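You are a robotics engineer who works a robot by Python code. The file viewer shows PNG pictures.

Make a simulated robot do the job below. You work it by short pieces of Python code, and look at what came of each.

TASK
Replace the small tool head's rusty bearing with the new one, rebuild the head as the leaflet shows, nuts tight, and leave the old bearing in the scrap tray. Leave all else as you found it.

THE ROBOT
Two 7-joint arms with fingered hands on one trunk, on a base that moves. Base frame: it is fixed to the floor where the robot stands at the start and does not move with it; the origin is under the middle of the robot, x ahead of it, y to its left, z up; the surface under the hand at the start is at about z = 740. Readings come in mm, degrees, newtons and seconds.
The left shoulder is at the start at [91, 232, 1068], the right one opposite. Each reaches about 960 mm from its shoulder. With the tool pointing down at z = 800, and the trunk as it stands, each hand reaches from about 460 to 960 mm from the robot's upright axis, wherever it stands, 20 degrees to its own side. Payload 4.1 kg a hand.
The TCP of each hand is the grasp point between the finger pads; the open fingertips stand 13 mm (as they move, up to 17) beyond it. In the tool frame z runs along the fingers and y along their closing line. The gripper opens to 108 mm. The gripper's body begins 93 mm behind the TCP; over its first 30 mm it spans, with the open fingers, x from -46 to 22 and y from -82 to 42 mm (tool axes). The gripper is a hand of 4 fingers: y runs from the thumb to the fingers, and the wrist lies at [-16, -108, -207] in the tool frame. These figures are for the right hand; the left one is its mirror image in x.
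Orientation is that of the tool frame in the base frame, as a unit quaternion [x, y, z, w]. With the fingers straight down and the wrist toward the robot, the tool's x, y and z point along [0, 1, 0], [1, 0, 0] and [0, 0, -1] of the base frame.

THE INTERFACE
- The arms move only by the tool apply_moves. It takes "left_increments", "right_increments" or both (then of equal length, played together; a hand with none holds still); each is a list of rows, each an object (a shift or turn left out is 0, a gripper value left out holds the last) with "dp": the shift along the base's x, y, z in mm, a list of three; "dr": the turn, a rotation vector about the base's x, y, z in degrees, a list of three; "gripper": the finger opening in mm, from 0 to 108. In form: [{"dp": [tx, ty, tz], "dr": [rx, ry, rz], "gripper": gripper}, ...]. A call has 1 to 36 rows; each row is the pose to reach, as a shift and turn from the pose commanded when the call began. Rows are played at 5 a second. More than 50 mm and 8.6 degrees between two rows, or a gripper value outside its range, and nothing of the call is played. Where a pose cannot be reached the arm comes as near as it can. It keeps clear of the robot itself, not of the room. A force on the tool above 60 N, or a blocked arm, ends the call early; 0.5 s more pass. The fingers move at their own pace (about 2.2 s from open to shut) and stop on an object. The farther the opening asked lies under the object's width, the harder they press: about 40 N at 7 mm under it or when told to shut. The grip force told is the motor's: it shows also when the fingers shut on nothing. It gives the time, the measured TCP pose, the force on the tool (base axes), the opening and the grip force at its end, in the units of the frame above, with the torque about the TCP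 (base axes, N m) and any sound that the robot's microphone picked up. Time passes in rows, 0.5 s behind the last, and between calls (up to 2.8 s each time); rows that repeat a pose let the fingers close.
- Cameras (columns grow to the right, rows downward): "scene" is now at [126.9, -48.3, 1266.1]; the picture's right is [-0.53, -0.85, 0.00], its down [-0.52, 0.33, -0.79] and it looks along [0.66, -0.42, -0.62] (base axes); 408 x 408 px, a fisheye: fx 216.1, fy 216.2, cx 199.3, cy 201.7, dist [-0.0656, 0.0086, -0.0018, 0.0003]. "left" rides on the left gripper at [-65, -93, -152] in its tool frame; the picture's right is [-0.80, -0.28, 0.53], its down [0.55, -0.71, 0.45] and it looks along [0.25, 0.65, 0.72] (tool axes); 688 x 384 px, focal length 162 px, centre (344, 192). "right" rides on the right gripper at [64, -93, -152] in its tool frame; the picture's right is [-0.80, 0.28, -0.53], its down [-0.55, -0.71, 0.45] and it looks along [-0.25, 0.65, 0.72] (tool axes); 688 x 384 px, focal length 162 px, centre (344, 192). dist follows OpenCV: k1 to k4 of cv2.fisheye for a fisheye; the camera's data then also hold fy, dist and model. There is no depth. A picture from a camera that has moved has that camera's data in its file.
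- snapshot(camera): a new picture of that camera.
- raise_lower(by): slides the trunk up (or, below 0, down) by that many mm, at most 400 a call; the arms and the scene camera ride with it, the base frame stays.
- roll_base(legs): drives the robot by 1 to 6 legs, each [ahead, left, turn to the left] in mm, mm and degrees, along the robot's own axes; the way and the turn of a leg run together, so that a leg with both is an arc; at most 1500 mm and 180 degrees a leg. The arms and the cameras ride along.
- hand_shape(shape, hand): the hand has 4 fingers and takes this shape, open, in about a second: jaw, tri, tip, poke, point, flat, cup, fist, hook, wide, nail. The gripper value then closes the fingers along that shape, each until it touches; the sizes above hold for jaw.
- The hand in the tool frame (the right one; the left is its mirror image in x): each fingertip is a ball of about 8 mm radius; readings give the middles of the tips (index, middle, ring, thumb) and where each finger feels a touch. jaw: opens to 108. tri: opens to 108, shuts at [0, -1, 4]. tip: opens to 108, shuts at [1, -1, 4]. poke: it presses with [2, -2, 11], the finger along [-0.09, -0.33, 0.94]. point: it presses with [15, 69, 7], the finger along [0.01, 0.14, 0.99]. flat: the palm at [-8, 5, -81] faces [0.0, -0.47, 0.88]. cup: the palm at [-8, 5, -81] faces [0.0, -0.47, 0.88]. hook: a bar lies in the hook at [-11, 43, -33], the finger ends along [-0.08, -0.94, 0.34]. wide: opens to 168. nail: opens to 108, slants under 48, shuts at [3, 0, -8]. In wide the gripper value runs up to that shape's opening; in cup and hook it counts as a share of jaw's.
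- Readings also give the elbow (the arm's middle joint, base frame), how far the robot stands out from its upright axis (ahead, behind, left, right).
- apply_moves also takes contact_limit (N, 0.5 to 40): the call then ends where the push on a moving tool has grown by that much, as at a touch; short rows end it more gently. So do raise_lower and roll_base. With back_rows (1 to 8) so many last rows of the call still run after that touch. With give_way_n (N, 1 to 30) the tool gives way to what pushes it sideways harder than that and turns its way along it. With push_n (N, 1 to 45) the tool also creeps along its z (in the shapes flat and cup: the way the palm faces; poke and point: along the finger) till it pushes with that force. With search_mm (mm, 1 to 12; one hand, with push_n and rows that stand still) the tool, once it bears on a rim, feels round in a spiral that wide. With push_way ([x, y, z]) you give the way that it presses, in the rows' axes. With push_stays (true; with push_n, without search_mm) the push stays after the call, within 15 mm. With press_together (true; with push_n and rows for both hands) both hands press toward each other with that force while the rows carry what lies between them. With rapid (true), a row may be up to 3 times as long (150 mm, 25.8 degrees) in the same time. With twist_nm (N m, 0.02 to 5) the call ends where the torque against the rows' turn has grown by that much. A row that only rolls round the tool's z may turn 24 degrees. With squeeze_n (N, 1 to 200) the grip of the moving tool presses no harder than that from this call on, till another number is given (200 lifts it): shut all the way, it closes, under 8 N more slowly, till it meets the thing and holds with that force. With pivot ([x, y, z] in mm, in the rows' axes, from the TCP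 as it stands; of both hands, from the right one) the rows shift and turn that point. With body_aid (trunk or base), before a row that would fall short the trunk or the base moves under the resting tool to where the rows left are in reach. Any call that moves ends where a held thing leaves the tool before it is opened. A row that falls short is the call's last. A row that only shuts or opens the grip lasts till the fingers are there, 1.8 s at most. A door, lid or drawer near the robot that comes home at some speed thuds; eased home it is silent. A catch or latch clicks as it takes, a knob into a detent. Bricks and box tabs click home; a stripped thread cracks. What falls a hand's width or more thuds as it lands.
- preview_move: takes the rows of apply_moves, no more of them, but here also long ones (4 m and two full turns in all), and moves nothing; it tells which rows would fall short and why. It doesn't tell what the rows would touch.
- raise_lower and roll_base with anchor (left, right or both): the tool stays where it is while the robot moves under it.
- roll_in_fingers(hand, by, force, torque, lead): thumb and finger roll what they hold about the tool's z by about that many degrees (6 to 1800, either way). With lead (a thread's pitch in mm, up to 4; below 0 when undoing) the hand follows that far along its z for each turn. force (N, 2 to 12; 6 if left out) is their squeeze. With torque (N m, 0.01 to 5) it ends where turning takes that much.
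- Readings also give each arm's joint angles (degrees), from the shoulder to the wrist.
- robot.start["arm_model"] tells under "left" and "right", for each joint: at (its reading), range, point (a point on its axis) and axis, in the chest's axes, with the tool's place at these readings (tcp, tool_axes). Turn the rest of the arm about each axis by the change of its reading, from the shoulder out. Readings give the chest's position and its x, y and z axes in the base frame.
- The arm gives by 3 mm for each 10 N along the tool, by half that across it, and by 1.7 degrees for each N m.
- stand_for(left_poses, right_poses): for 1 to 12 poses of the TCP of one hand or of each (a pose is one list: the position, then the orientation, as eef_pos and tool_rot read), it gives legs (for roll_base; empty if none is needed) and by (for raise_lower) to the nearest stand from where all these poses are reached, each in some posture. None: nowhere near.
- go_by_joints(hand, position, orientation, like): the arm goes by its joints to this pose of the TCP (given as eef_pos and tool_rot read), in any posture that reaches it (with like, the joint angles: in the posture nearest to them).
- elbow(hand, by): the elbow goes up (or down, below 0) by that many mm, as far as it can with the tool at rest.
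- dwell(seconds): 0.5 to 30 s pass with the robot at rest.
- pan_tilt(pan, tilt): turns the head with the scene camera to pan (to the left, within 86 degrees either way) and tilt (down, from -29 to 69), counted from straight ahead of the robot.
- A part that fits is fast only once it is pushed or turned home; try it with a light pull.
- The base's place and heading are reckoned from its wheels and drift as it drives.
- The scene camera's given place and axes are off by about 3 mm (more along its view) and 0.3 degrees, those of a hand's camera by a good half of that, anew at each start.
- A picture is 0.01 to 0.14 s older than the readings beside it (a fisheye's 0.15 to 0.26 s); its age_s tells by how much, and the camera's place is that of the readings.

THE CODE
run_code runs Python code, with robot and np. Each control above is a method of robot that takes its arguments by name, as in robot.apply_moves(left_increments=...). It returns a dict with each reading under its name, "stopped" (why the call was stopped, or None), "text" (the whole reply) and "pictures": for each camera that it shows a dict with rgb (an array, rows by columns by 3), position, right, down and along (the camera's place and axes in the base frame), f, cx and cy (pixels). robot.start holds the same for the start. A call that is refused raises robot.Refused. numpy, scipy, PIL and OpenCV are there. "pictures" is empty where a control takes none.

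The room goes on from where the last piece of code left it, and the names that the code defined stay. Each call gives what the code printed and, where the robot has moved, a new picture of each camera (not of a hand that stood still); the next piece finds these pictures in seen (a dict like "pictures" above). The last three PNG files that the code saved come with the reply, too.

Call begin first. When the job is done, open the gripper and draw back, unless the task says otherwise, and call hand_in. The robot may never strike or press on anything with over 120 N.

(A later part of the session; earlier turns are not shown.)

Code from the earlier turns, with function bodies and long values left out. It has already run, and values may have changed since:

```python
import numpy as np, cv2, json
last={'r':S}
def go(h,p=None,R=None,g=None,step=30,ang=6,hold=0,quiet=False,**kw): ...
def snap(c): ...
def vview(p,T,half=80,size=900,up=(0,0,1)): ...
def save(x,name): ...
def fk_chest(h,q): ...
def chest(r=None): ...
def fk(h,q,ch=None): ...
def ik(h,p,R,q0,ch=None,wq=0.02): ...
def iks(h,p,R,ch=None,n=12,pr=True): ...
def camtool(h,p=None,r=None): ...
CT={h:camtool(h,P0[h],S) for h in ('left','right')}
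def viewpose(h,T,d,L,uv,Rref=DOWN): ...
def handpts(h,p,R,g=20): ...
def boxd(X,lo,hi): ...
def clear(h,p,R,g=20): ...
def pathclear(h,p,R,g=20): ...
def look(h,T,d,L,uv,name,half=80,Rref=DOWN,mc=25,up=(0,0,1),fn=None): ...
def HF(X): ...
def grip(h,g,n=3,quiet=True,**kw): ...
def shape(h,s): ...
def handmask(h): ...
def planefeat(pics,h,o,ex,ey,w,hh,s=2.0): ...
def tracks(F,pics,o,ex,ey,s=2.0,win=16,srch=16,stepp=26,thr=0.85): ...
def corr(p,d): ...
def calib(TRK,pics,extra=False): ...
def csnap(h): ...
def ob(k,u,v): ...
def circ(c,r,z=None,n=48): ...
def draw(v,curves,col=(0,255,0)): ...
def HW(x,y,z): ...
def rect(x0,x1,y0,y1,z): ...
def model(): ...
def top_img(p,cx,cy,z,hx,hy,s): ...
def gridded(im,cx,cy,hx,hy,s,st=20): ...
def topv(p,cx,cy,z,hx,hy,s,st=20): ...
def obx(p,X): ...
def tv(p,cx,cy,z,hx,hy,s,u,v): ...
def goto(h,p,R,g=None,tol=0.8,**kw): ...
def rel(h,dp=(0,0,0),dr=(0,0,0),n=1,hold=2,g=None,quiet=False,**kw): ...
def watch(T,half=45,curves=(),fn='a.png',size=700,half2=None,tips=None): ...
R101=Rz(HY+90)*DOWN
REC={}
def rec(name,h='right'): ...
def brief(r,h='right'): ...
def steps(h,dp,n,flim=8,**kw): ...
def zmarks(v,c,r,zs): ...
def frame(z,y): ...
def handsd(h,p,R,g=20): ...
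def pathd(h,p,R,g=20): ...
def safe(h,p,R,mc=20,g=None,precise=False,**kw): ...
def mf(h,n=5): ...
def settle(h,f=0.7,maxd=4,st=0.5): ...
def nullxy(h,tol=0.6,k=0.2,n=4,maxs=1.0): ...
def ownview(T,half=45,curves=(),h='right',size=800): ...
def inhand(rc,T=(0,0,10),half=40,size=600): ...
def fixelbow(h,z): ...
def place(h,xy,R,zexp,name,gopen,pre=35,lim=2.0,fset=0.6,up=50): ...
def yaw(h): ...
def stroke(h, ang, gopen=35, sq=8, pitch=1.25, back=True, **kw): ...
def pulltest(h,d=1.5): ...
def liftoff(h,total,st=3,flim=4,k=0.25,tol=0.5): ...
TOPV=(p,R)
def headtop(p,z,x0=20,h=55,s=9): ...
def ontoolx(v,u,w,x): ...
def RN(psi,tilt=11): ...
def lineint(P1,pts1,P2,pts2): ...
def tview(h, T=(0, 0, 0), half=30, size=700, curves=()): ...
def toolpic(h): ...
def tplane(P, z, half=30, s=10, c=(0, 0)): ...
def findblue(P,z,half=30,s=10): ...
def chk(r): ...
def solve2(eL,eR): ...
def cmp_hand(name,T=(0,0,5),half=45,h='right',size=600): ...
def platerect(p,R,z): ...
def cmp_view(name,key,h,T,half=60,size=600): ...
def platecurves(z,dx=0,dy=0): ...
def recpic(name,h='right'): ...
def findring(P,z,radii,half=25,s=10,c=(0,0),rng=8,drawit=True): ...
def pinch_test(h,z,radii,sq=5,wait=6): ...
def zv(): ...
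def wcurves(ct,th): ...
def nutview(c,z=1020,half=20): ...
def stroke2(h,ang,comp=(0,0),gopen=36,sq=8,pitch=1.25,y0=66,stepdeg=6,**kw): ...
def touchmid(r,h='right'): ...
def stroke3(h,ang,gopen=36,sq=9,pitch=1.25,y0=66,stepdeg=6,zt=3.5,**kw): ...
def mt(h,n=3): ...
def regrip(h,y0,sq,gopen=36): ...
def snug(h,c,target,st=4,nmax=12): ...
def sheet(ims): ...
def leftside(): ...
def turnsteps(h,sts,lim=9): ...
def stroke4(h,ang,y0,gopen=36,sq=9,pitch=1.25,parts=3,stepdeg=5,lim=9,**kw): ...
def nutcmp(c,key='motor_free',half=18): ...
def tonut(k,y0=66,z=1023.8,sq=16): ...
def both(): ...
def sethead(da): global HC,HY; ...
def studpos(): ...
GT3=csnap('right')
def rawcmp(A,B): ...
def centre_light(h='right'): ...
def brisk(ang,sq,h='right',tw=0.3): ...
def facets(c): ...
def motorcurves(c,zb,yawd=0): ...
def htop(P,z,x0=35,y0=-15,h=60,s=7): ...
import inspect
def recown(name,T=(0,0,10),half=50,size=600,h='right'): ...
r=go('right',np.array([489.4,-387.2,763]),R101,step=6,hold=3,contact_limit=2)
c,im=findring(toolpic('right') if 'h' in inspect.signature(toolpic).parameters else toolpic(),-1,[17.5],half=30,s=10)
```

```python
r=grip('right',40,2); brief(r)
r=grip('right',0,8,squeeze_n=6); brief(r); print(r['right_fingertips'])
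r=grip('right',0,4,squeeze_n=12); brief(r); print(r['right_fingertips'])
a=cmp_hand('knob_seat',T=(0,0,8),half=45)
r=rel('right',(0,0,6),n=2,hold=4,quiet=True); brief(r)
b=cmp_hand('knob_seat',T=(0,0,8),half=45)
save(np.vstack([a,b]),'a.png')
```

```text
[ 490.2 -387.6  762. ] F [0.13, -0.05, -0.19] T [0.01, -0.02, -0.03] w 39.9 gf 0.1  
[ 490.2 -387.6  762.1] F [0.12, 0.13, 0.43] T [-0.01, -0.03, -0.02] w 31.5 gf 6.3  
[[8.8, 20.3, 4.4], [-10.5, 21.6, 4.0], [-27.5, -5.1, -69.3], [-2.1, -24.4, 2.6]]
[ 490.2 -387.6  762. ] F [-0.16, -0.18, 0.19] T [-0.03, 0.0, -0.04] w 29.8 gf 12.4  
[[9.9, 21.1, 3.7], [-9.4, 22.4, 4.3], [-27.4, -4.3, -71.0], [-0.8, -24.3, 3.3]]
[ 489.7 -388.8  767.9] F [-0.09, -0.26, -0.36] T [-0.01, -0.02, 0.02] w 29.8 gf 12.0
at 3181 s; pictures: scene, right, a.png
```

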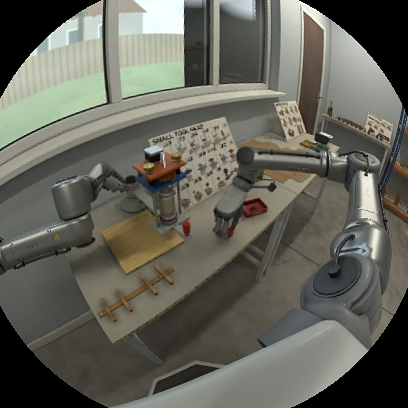

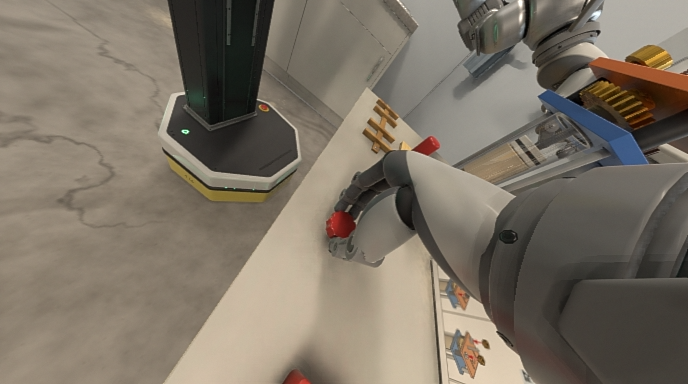

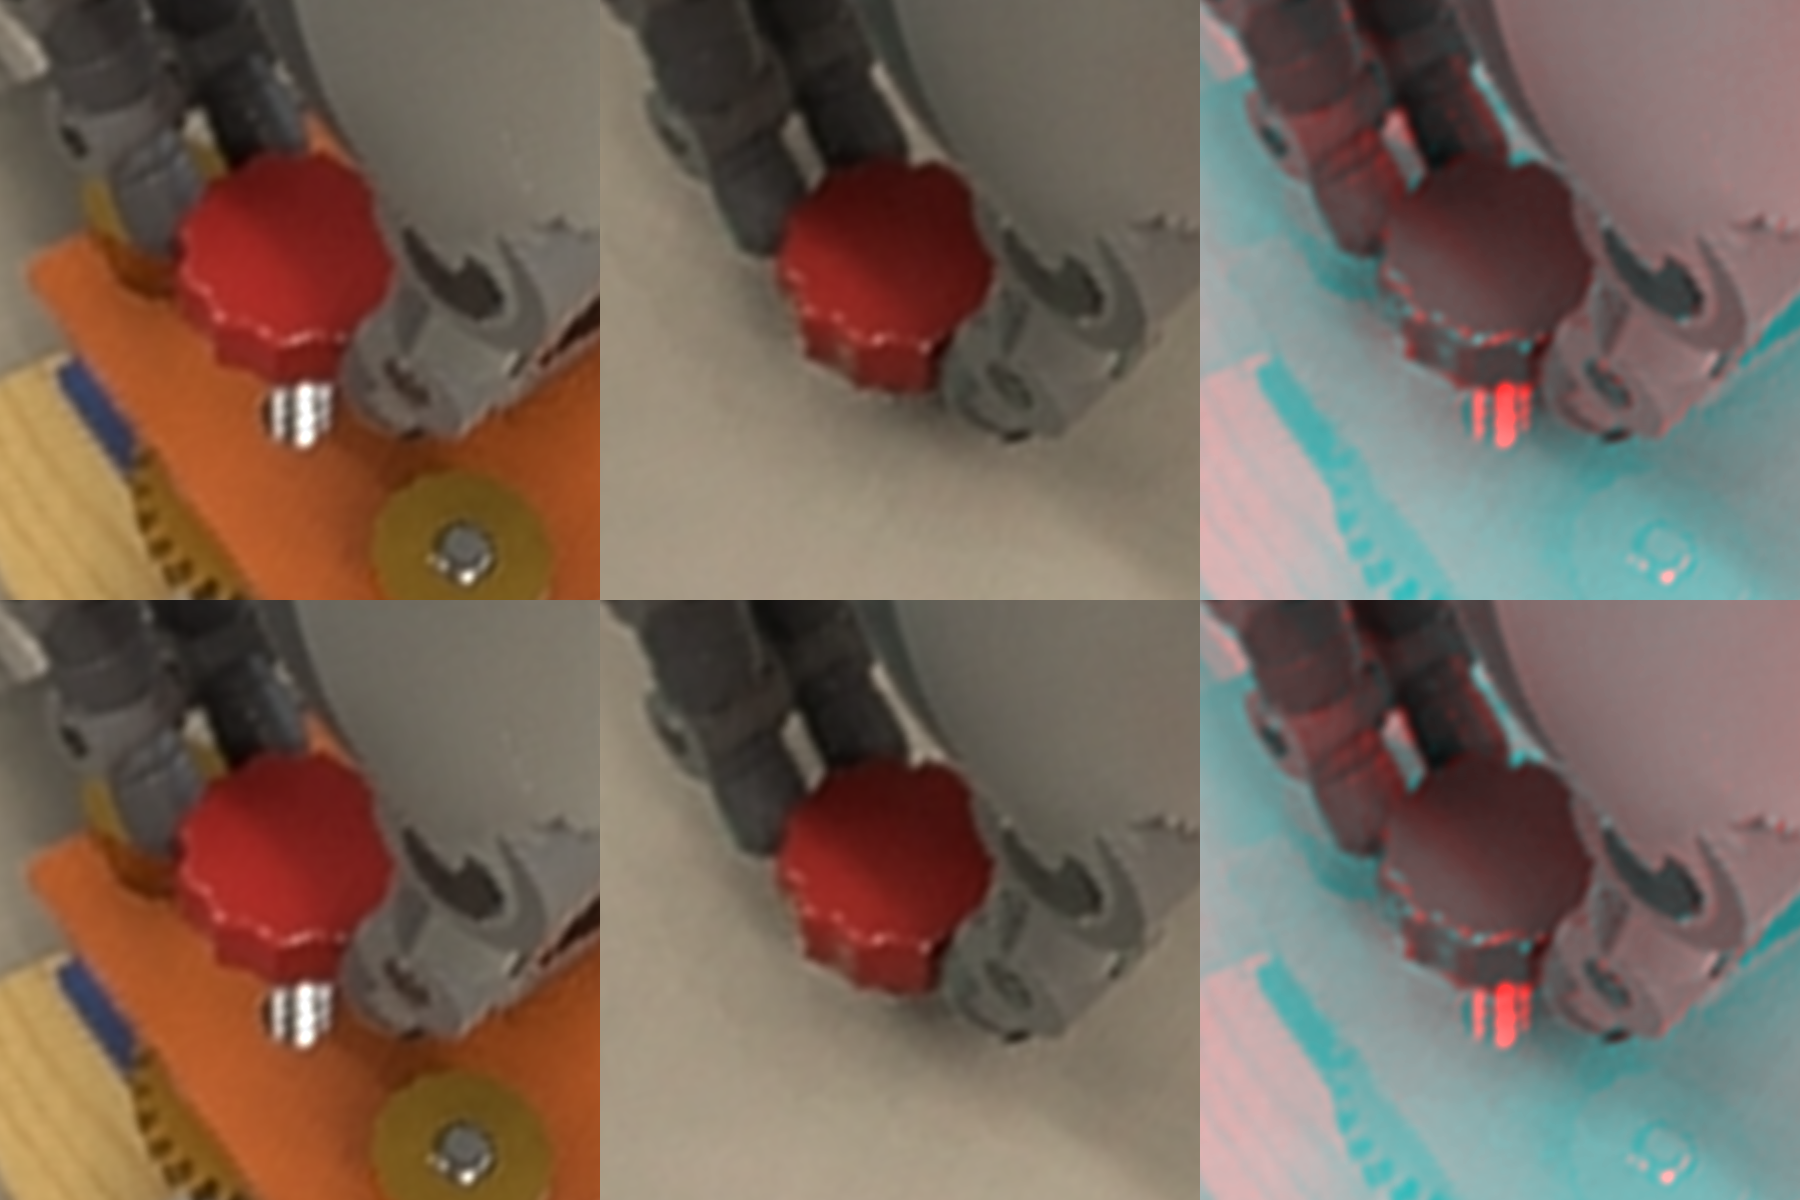

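```python
r=rel('right',(0,0,40),n=4,hold=0,quiet=True); chk(r); brief(r)
chk(safe('right',[500,-380,1110],R101,mc=15))
chk(safe('right',[594.3,-233.7,1105],R101,mc=15,precise=True))
chk(goto('right',np.array([594.3,-233.7,1080]),R101))
watch(HW(0,0,1050),35,half2=45)
save(cmp_hand('knob_seat',T=(0,0,8),half=45),'b.png')
```

```text
[ 489.2 -391.3  809.6] F [0.8, 0.0, 0.7] T [-0.01, -0.02, 0.03] w 29.3 gf 12.0  
right pos [ 501.2 -377.2 1109.8] rv [  0.    0.4 101.1] F [0.3, 0.6, -0.2] T [0.02, -0.01, -0.01] w 29.5 gf 11.6 stop None t 3185.1
    right_touch: [[6.7, 16.5, 4.2], [-6.7, 16.0, 4.3], -, [-0.8, -17.7, 3.2]] | right joints allow a turn about the tool's z of: [240.0, -30.0]
right pos [ 595.1 -234.  1106.5] rv [  0.2   0.4 100.6] F [-0.7, -0.3, 0.1] T [0.01, 0.06, -0.01] w 28.2 gf 11.8 stop None t 3189.6
    left_mean force: [0.05, -0.42, -0.08] | right_mean force: [-0.22, 0.11, -0.15] | right_touch: [[5.2, 15.6, 4.8], [-7.3, 16.7, 3.9], -, [-0.9, -18.4, 2.3]] | right joints allow a turn about the tool's z of: [250.0, -50.0]
right pos [ 594.  -233.7 1079.6] rv [  0.   -0.4 100.7] F [0.0, 0.5, -0.2] T [0.01, -0.01, 0.01] w 29.3 gf 12.3 stop None t 3193.1
    left_mean force: [0.04, 0.09, -0.04] | right_mean force: [0.06, 0.04, -0.12] | right_touch: [[7.1, 16.1, 4.3], [-6.5, 17.0, 4.0], -, [-1.3, -18.5, 2.8]] | right joints allow a turn about the tool's z of: [250.0, -110.0]
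at 3193 s; pictures: scene, right, a.png, b.png
```

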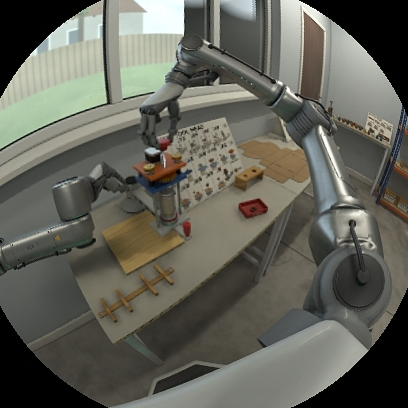

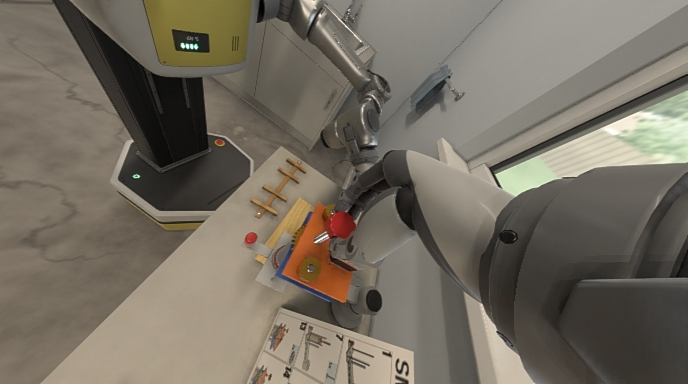

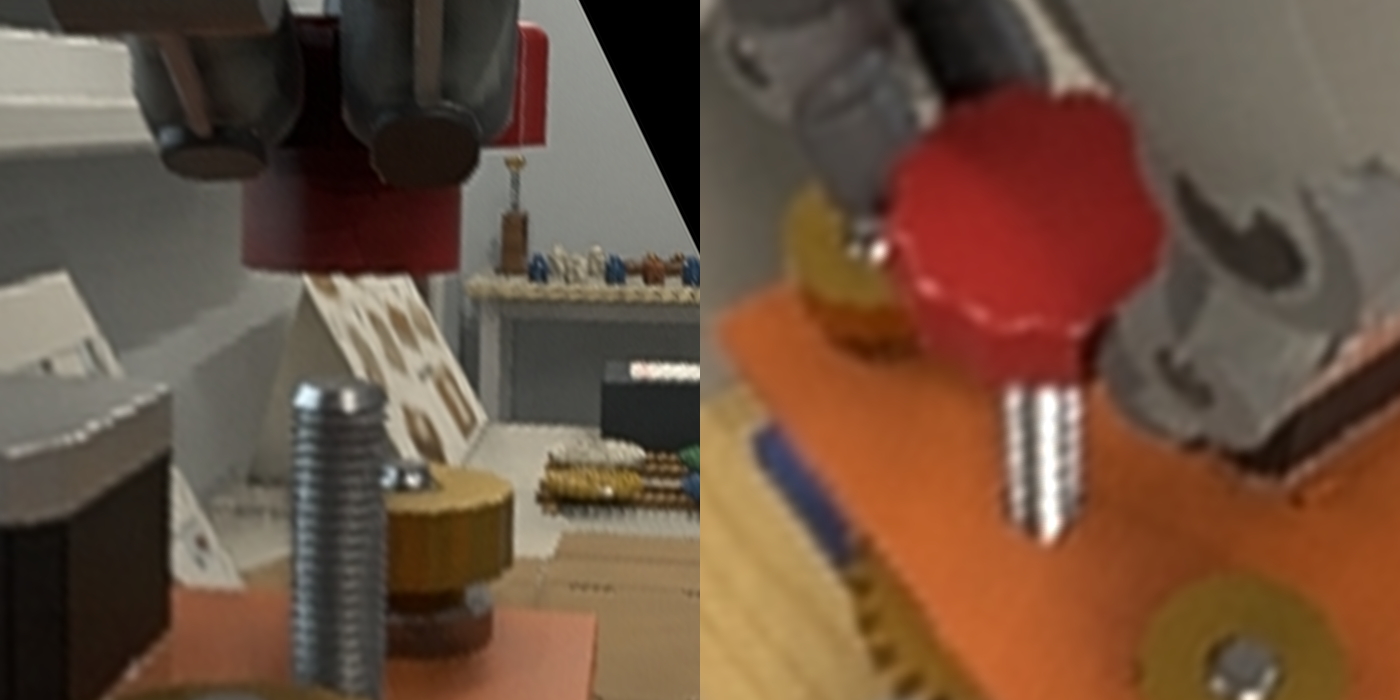

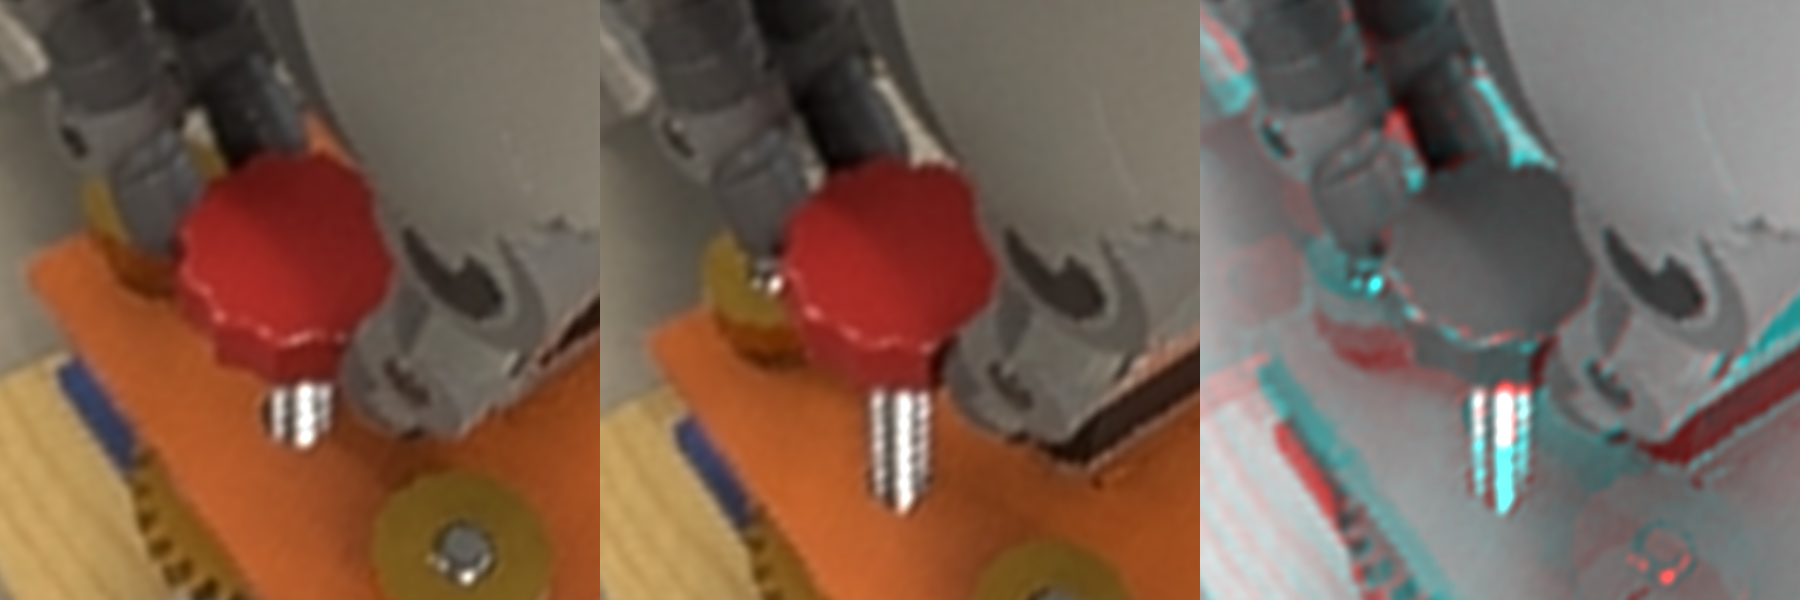

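```python
d=solve2(-1.2,-0.5)
r=rel('right',d+[0,0,-8],n=4,hold=4,quiet=True); brief(r)
watch(HW(0,0,1047),25,half2=35)
save(cmp_hand('knob_seat',T=(0,0,12),half=30),'b.png')
```

```text
axes [[-0.93, -0.37], [0.9, -0.43]] shift [0.5 2.1]
[ 593.7 -231.2 1072.6] F [0.23, 0.16, -0.16] T [0.01, -0.03, -0.01] w 30.3 gf 12.0
at 3195 s; pictures: scene, right, a.png, b.png
```

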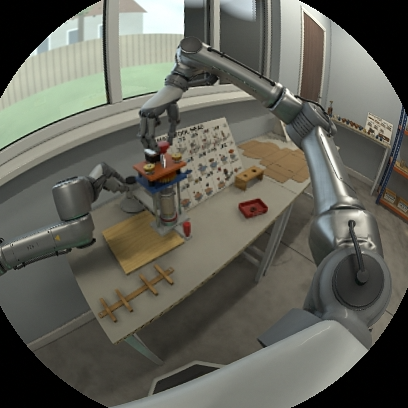

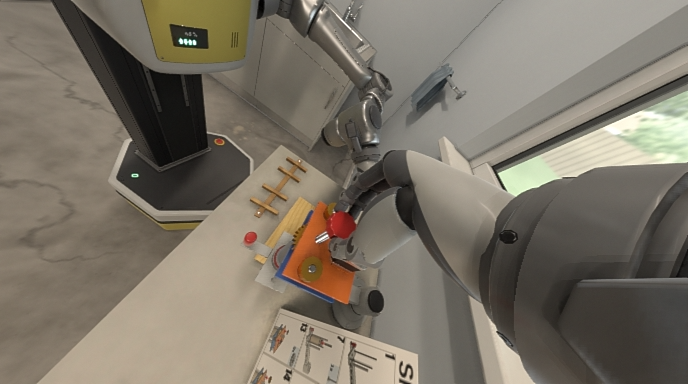

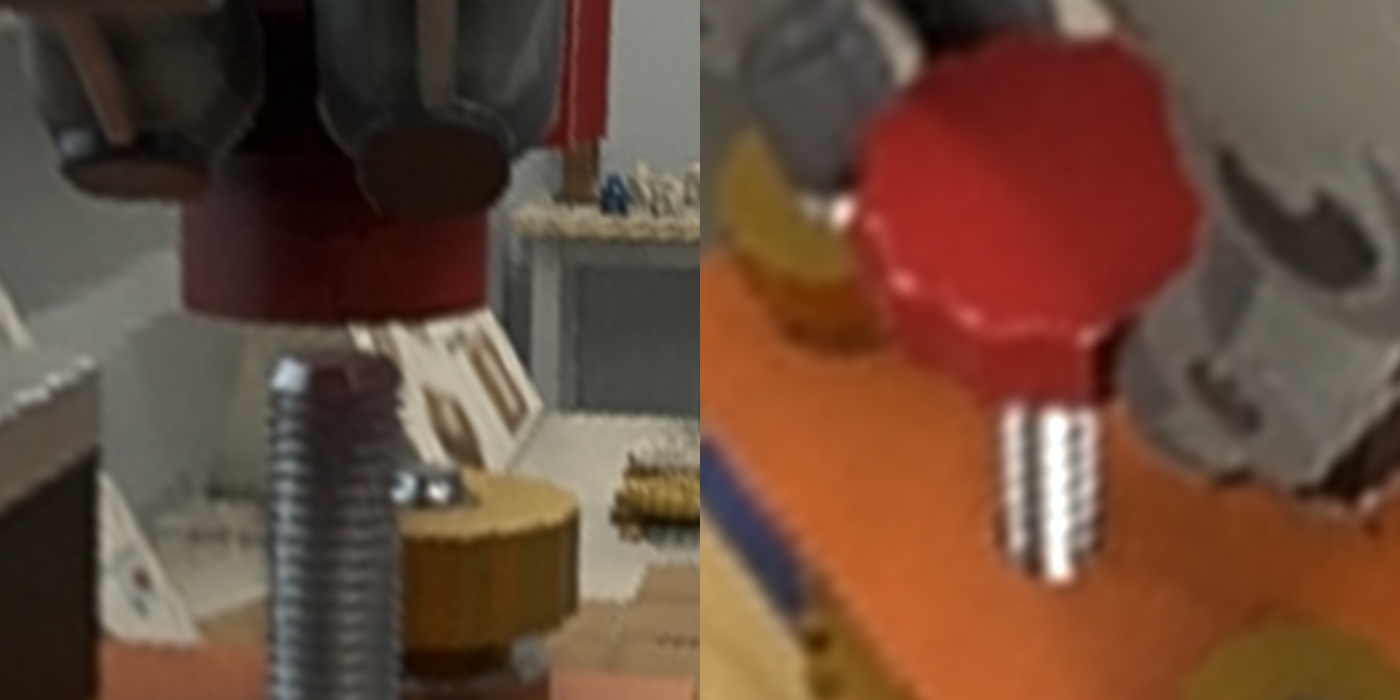

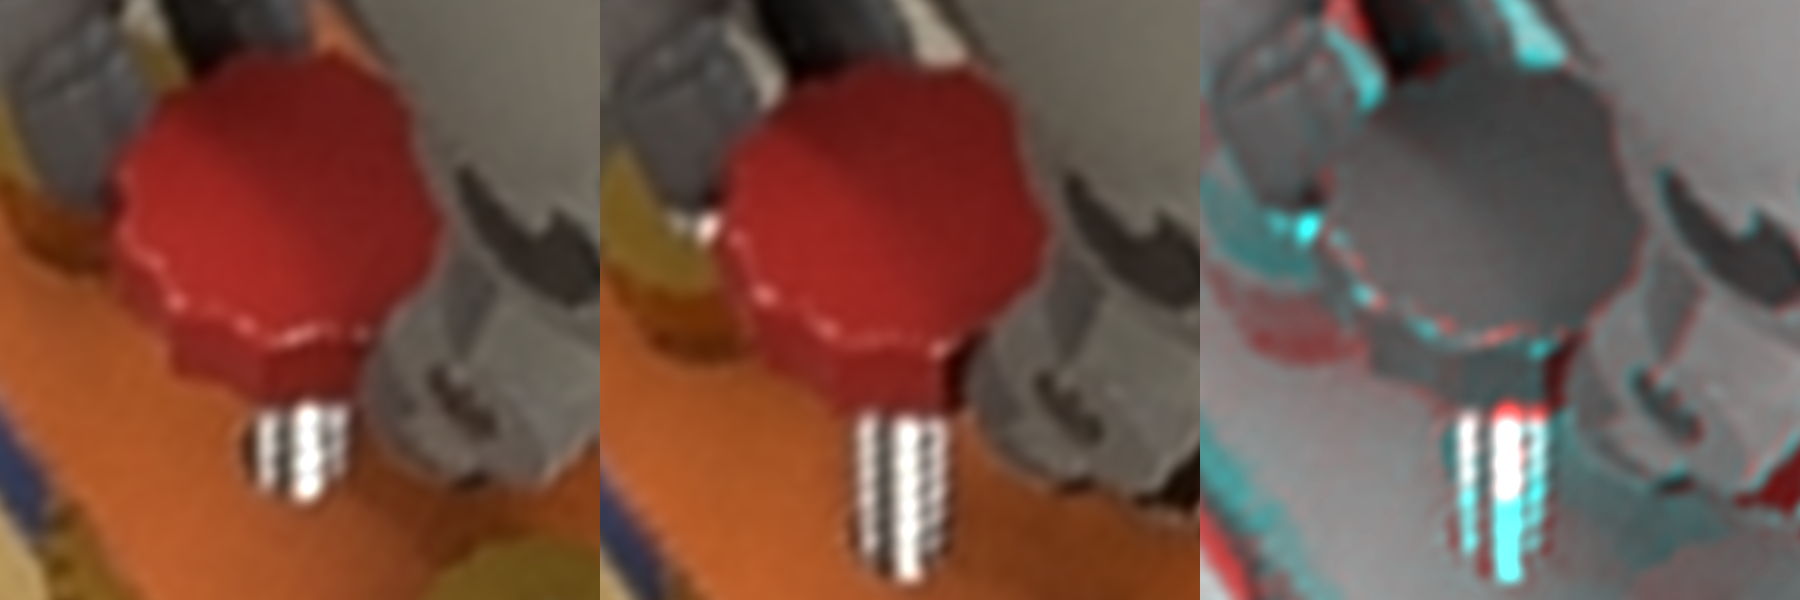

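```python
r=grip('right',0,2,squeeze_n=15); brief(r)
d=np.zeros(3)
for i in range(12):
    r=rel('right',d+[0,0,-1],hold=3,quiet=True); brief(r)
    F=np.array(r['right_mean force'])
    ex=[l for l in r['text'].split('\n') if 'sound' in l or 'heard' in l or 'click' in l]
    if ex: print(ex)
    if r['stopped'] or F[2]>2.5 or np.hypot(F[0],F[1])>2.5: break
    d=np.array([F[0],F[1],0])*0.25 if np.hypot(*F[:2])>0.6 else np.zeros(3)
watch(HW(0,0,1043),25,half2=35)
```

```text
[ 593.7 -231.2 1072.6] F [0.01, -0.07, -0.29] T [-0.01, 0.02, 0.0] w 29.3 gf 15.2  
[ 595.9 -233.5 1072. ] F [0.06, 0.02, -0.2] T [0.03, -0.03, 0.0] w 29.3 gf 15.5  
[ 595.8 -231.9 1071.6] F [0.13, 0.18, -0.54] T [0.01, -0.01, -0.03] w 29.3 gf 15.0  
[ 594.7 -232.1 1069.3] F [-0.01, -0.19, -0.2] T [0.0, 0.0, 0.0] w 30.3 gf 15.3  
[ 594.8 -232.4 1068.1] F [-0.15, 0.0, 0.01] T [-0.01, -0.02, -0.04] w 30.3 gf 14.9  
[ 596.8 -231.8 1067. ] F [-0.19, 0.17, 0.18] T [0.0, 0.05, 0.01] w 28.8 gf 14.8  
[ 596.1 -231.2 1065. ] F [-0.15, 0.08, -0.03] T [0.01, 0.0, -0.01] w 28.8 gf 14.6  
[ 595.9 -231.9 1065.8] F [-0.91, -0.24, -0.38] T [-0.01, 0.02, -0.03] w 28.8 gf 15.3  
[ 595.1 -232.1 1064.8] F [-0.02, 0.28, -0.19] T [0.02, 0.02, 0.01] w 28.8 gf 15.1  
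[ 595.5 -231.1 1062.3] F [0.0, -0.14, -0.07] T [0.0, -0.01, 0.01] w 28.8 gf 14.7  
[ 594.8 -231.8 1061.5] F [-0.11, -0.08, 0.12] T [-0.02, 0.06, -0.03] w 28.8 gf 14.8  
[ 595.1 -230.4 1061.4] F [0.33, -0.21, -0.43] T [0.04, -0.02, 0.02] w 28.8 gf 15.0  
[ 595.4 -231.4 1058.5] F [-0.02, 0.07, -0.02] T [0.02, 0.0, -0.01] w 28.8 gf 15.0
at 3212 s; pictures: scene, right, a.png
```

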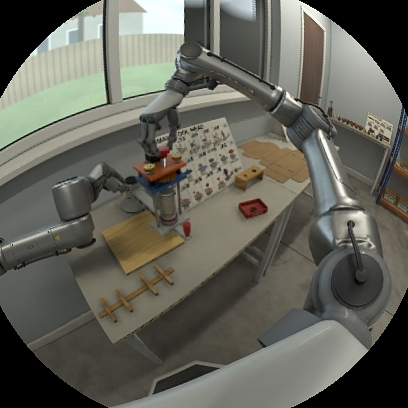

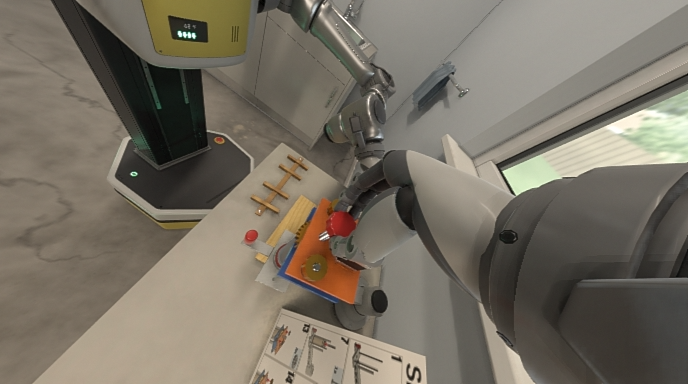

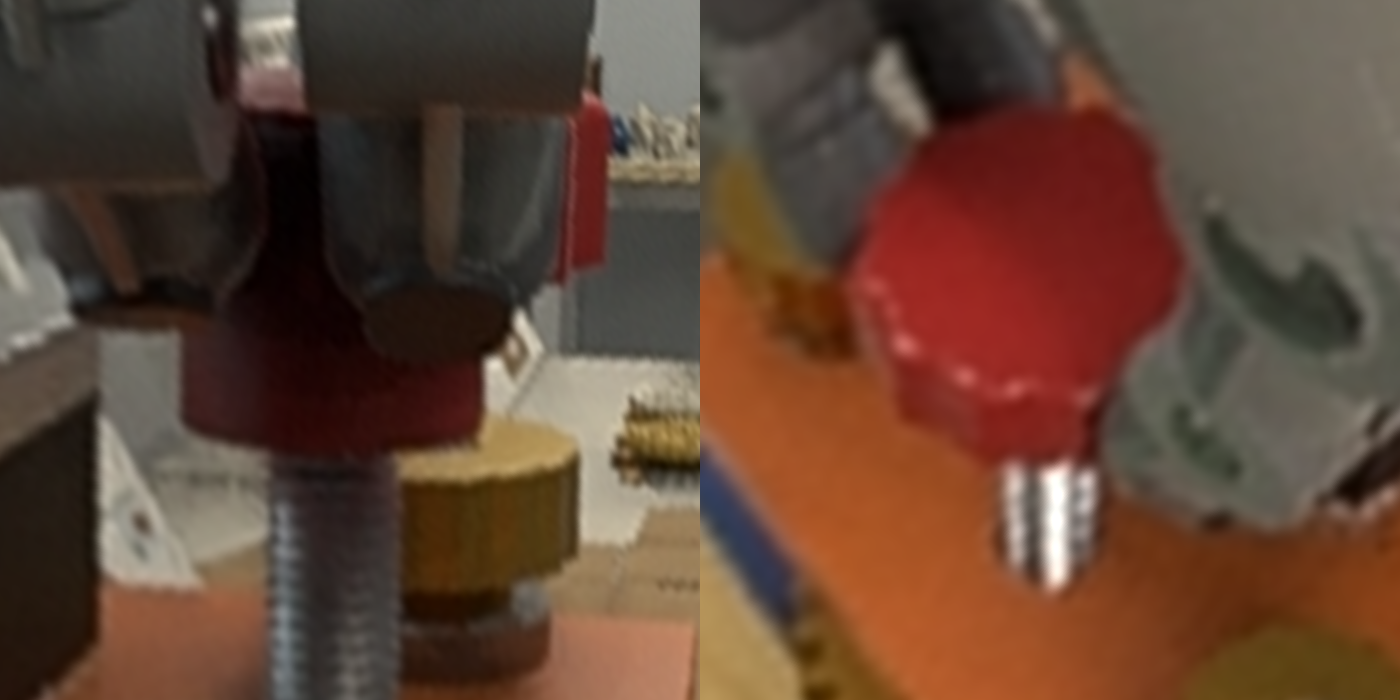

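```python
def snd(r):
    ex=[l for l in r['text'].split('\n') if 'sound' in l or 'heard' in l or 'click' in l]
    if ex: print(ex)
d=np.zeros(3)
for i in range(9):
    r=rel('right',d+[0,0,-0.8],hold=3,quiet=True); brief(r); snd(r)
    F=np.array(r['right_mean force'])
    if r['stopped'] or F[2]>4 or np.hypot(F[0],F[1])>2.5: break
    d=np.array([F[0],F[1],0])*0.2 if np.hypot(*F[:2])>0.8 else np.zeros(3)
save(cmp_view('knob_seat','oth','left',HW(0,0,1040),half=30),'a.png')
save(cmp_hand('knob_seat',T=(0,0,12),half=30),'b.png')
```

```text
[ 595.4 -231.4 1058.5] F [-0.18, 0.22, -0.04] T [-0.04, 0.01, 0.0] w 28.8 gf 15.4  
[ 595.8 -230.9 1057.7] F [-0.02, -0.01, 0.0] T [0.0, 0.0, 0.01] w 28.4 gf 15.2  
[ 595.5 -231.3 1057.1] F [-0.25, 0.13, -0.11] T [-0.02, -0.01, 0.01] w 28.3 gf 15.2  
[ 595.5 -231.4 1057.1] F [-0.23, 0.03, -0.13] T [0.01, 0.0, -0.01] w 28.0 gf 15.3  
[ 594.5 -232.9 1056.2] F [-0.07, 0.06, 0.41] T [-0.02, 0.01, 0.02] w 28.1 gf 14.5  
[ 595.8 -230.2 1055.5] F [-0.42, -0.69, 2.7] T [0.04, 0.02, 0.01] w 28.1 gf 15.0  
['heard: snap']
[ 595.3 -230.1 1055.3] F [0.47, -0.47, 4.68] T [0.07, 0.01, -0.01] w 28.2 gf 15.0
at 3221 s; pictures: scene, right, a.png, b.png
```

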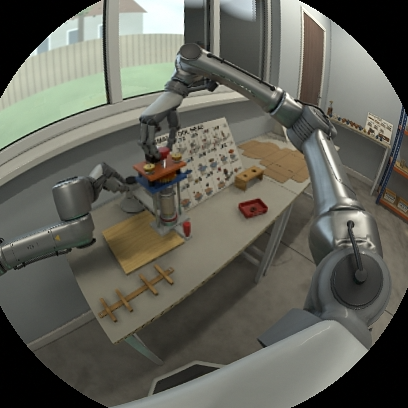

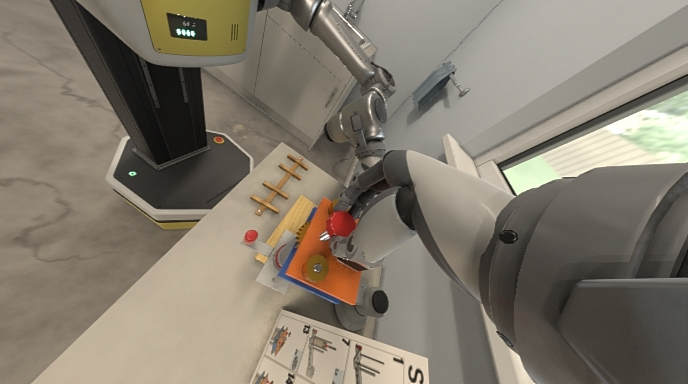

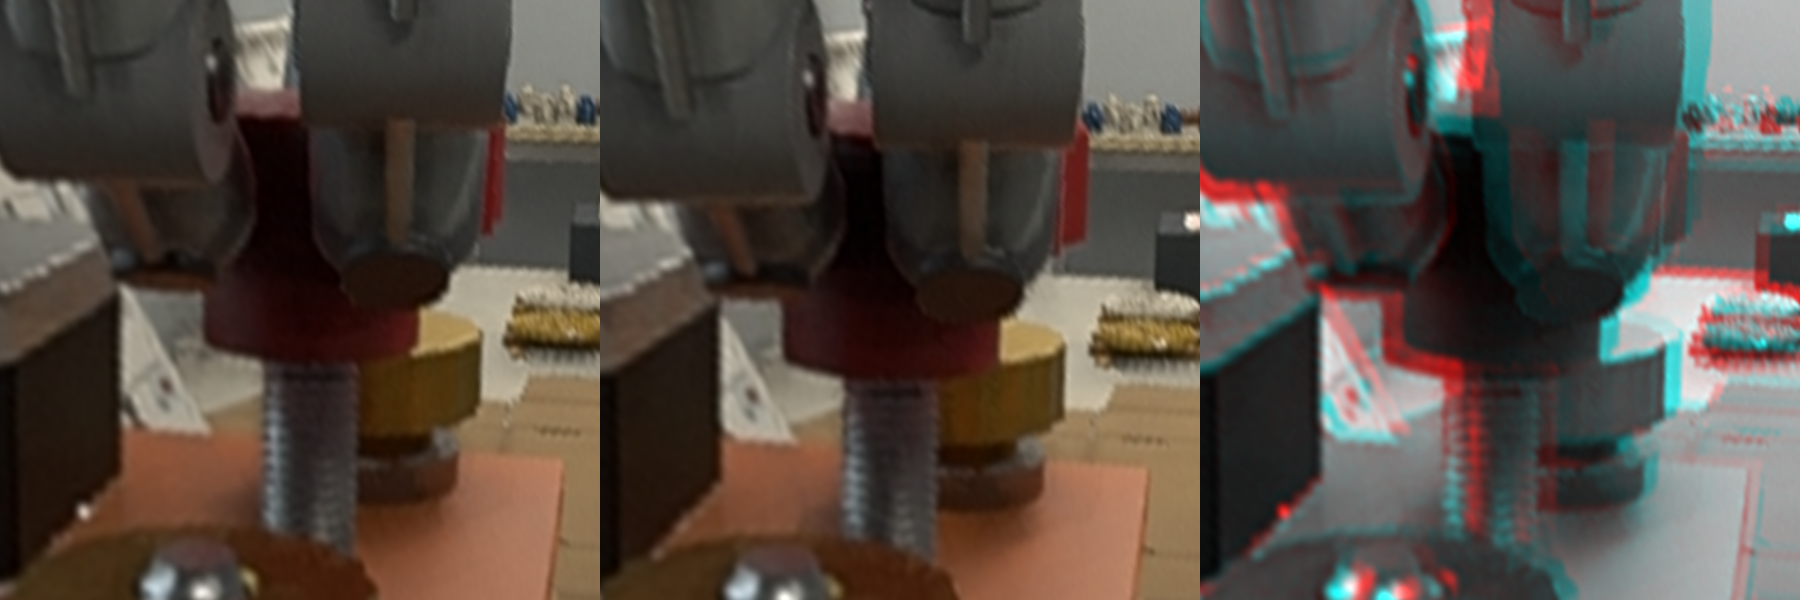

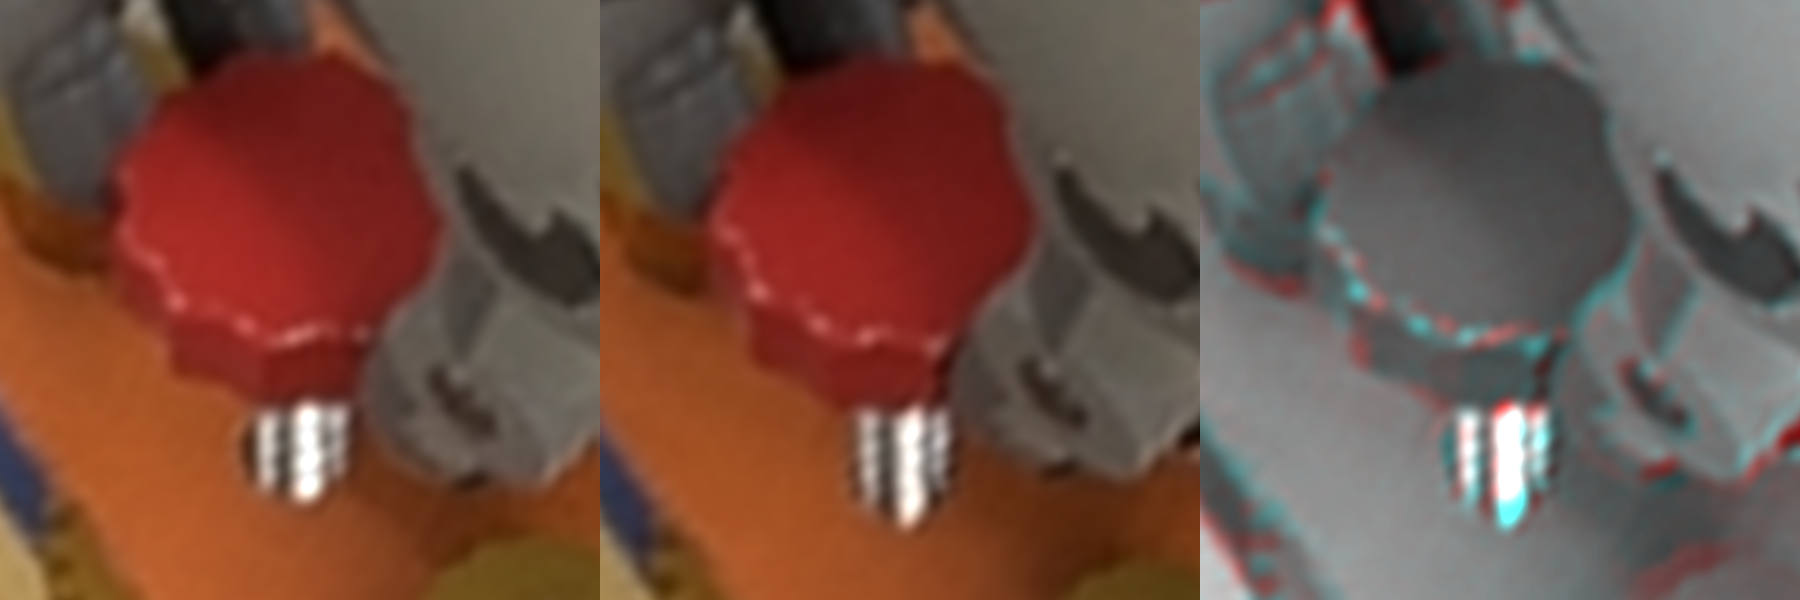

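```python
r=rel('right',(0,0,-1),hold=4,quiet=True); brief(r); snd(r)
P0=csnap('left')
for i in range(6):
    r=rel('right',(0,0,1),hold=4,quiet=True); brief(r); snd(r)
    F=np.array(r['right_mean force'])
    if r['stopped'] or F[2]<-3: break
P1=csnap('left')
save(np.hstack([vview(P,HW(0,0,1035),30,700)['rgb'] for P in (P0,P1)]),'a.png')
```

```text
[ 595.5 -230.4 1055. ] F [0.28, -0.09, 6.45] T [0.03, 0.01, 0.0] w 28.5 gf 15.5  
[ 595.7 -230.6 1055.1] F [0.01, 0.11, 5.09] T [0.05, 0.05, 0.04] w 28.1 gf 14.8  
[ 595.9 -231.3 1057.2] F [-0.21, 0.55, 3.21] T [0.06, 0.03, 0.02] w 28.1 gf 15.0  
[ 595.7 -231.5 1056.3] F [-0.74, -0.52, 1.02] T [0.02, 0.04, -0.01] w 27.7 gf 15.1  
[ 593.4 -230.9 1057.9] F [0.02, 0.06, -1.26] T [0.0, 0.0, -0.05] w 27.6 gf 14.7  
[ 595.1 -233.1 1058.1] F [0.0, 0.23, -1.0] T [0.04, 0.03, -0.01] w 27.6 gf 14.5  
[ 595.8 -230.  1058.7] F [-0.02, -0.3, -1.15] T [0.0, 0.01, 0.01] w 27.6 gf 14.9
at 3231 s; pictures: scene, a.png
```

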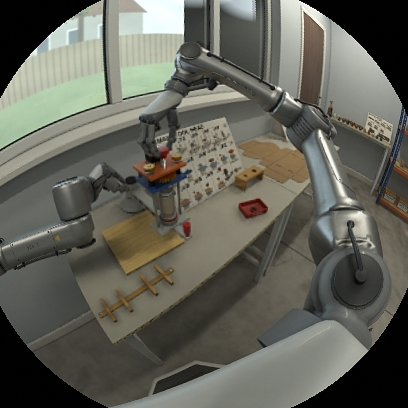

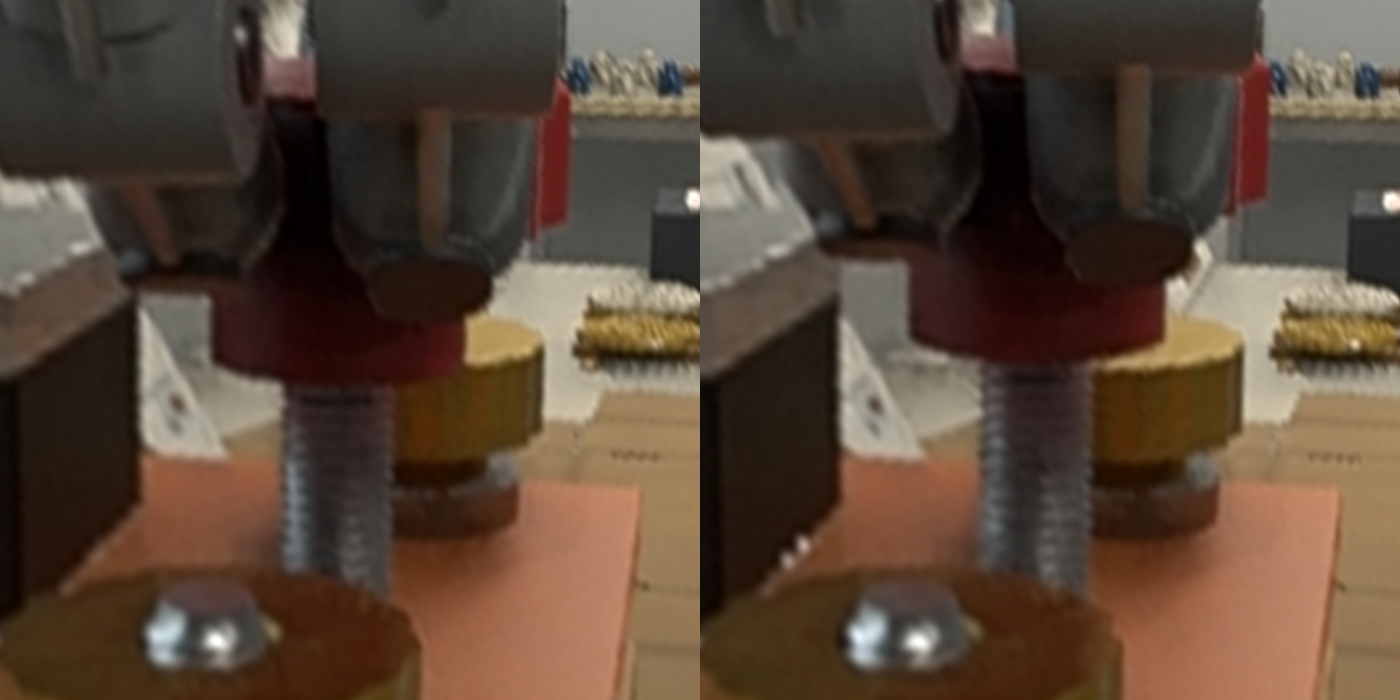

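```python
for i in range(8):
    r=rel('right',(0,0,-0.8),hold=3,quiet=True); brief(r); snd(r)
    F=np.array(r['right_mean force'])
    if r['stopped'] or F[2]>3: break
r=grip('right',40,3); brief(r); snd(r)
r=grip('right',55,3); brief(r); snd(r); print(r['right_fingertips'], r.get('right_touch'))
r=rel('right',(0,0,20),n=5,hold=2,quiet=True,contact_limit=2); chk(r); brief(r); snd(r)
watch(HW(10,0,1035),55,half2=60)
```

```text
[ 595.8 -229.9 1058.8] F [0.04, -0.53, -1.15] T [0.02, 0.0, 0.01] w 27.6 gf 15.2  
[ 595.5 -230.1 1058.3] F [0.39, -0.44, -0.64] T [0.03, 0.0, 0.0] w 27.0 gf 15.1  
[ 594.8 -231.8 1056.7] F [0.21, -0.01, -0.74] T [-0.01, -0.03, 0.01] w 27.0 gf 14.4  
[ 595.  -231.7 1056.4] F [0.3, -0.32, 0.97] T [0.01, -0.02, -0.01] w 27.5 gf 14.7  
[ 595.1 -231.3 1057.2] F [-0.3, -0.46, 2.45] T [0.01, 0.04, -0.01] w 27.4 gf 15.1  
[ 594.7 -231.3 1057. ] F [0.28, -0.33, 4.44] T [0.02, 0.04, 0.01] w 27.7 gf 14.9  
[ 594.8 -231.6 1055.6] F [0.11, 0.02, 0.53] T [-0.03, -0.01, -0.02] w 42.4 gf 0.0  
[ 594.8 -231.6 1055.6] F [0.11, -0.12, 0.2] T [0.03, 0.0, 0.0] w 54.1 gf 0.1  
[[8.4, 35.4, 3.5], [-8.6, 36.2, 3.7], [-27.2, -7.9, -59.7], [-3.3, -35.2, 2.0]] None
[ 595.9 -232.1 1074.4] F [0.05, 0.13, 0.4] T [0.01, -0.02, -0.04] w 54.1 gf 0.1
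at 3244 s; pictures: scene, right, a.png
```

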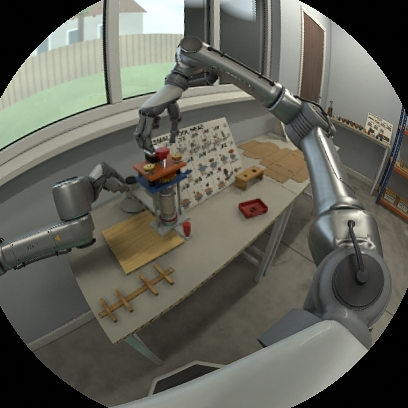

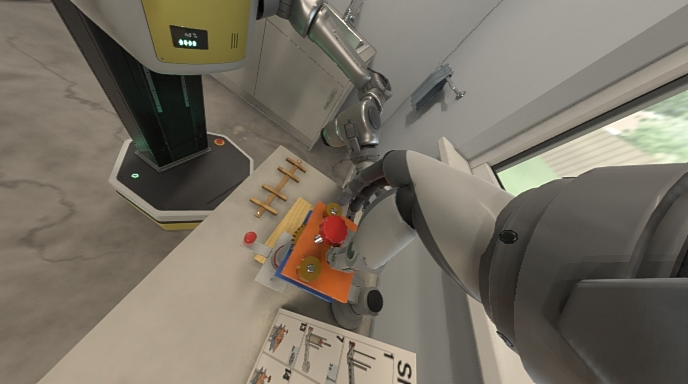

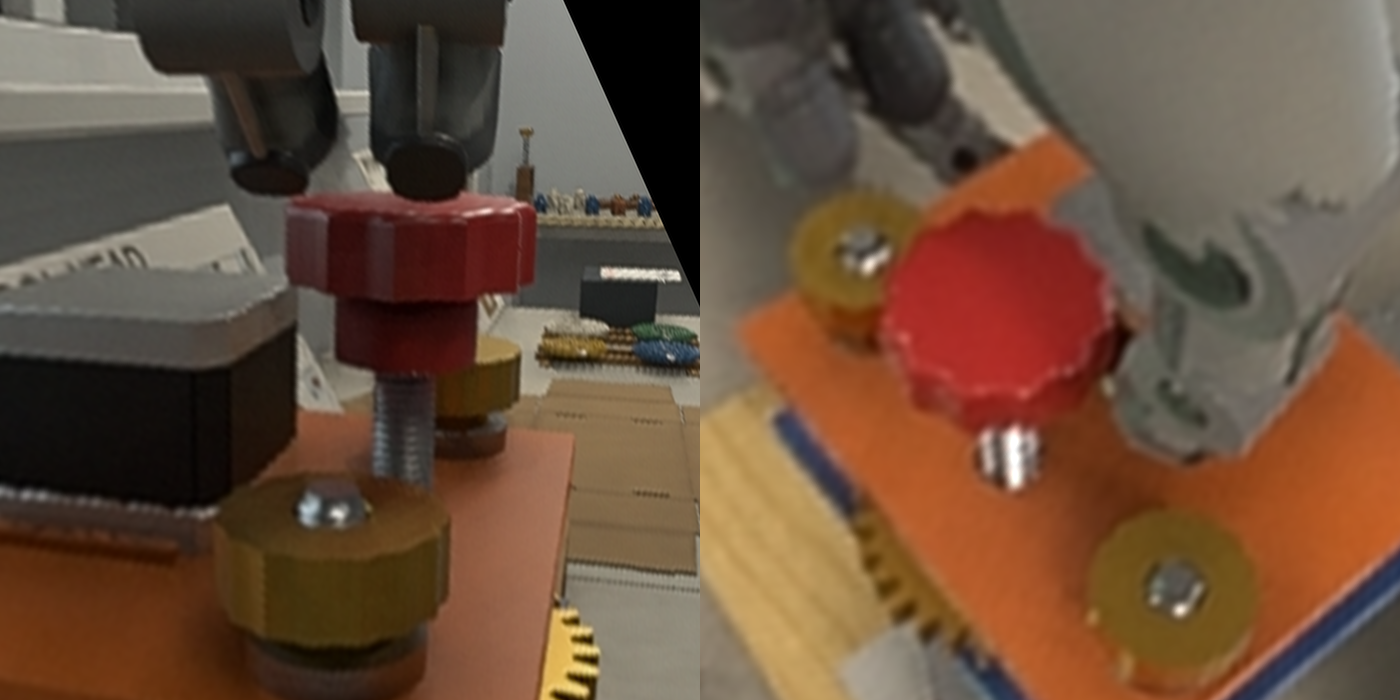

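```python
r=rel('right',(0,0,45),n=3,hold=1,quiet=True); chk(r)
print(TOPV); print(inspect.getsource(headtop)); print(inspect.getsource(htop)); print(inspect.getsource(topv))
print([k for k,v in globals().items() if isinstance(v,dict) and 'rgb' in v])
print(type(GT3))
```

```text
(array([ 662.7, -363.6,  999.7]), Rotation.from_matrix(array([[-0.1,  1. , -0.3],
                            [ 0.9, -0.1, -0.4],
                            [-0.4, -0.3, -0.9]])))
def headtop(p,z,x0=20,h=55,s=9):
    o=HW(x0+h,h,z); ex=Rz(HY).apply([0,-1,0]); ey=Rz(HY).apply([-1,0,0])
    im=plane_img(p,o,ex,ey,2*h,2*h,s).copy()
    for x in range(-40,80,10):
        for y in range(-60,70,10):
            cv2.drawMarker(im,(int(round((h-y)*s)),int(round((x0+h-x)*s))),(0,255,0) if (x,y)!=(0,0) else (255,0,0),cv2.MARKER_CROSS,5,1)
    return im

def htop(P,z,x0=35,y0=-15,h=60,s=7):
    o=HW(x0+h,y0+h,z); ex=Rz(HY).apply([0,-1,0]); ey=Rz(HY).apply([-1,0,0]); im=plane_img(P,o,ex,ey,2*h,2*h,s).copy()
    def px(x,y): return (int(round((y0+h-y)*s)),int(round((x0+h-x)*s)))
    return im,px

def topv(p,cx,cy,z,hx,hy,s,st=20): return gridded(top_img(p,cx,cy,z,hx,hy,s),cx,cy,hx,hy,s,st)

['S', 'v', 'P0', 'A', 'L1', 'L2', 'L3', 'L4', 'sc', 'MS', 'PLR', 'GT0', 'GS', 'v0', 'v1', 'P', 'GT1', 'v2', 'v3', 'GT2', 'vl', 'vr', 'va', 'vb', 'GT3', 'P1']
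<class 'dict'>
at 3246 s; pictures: scene, right
```

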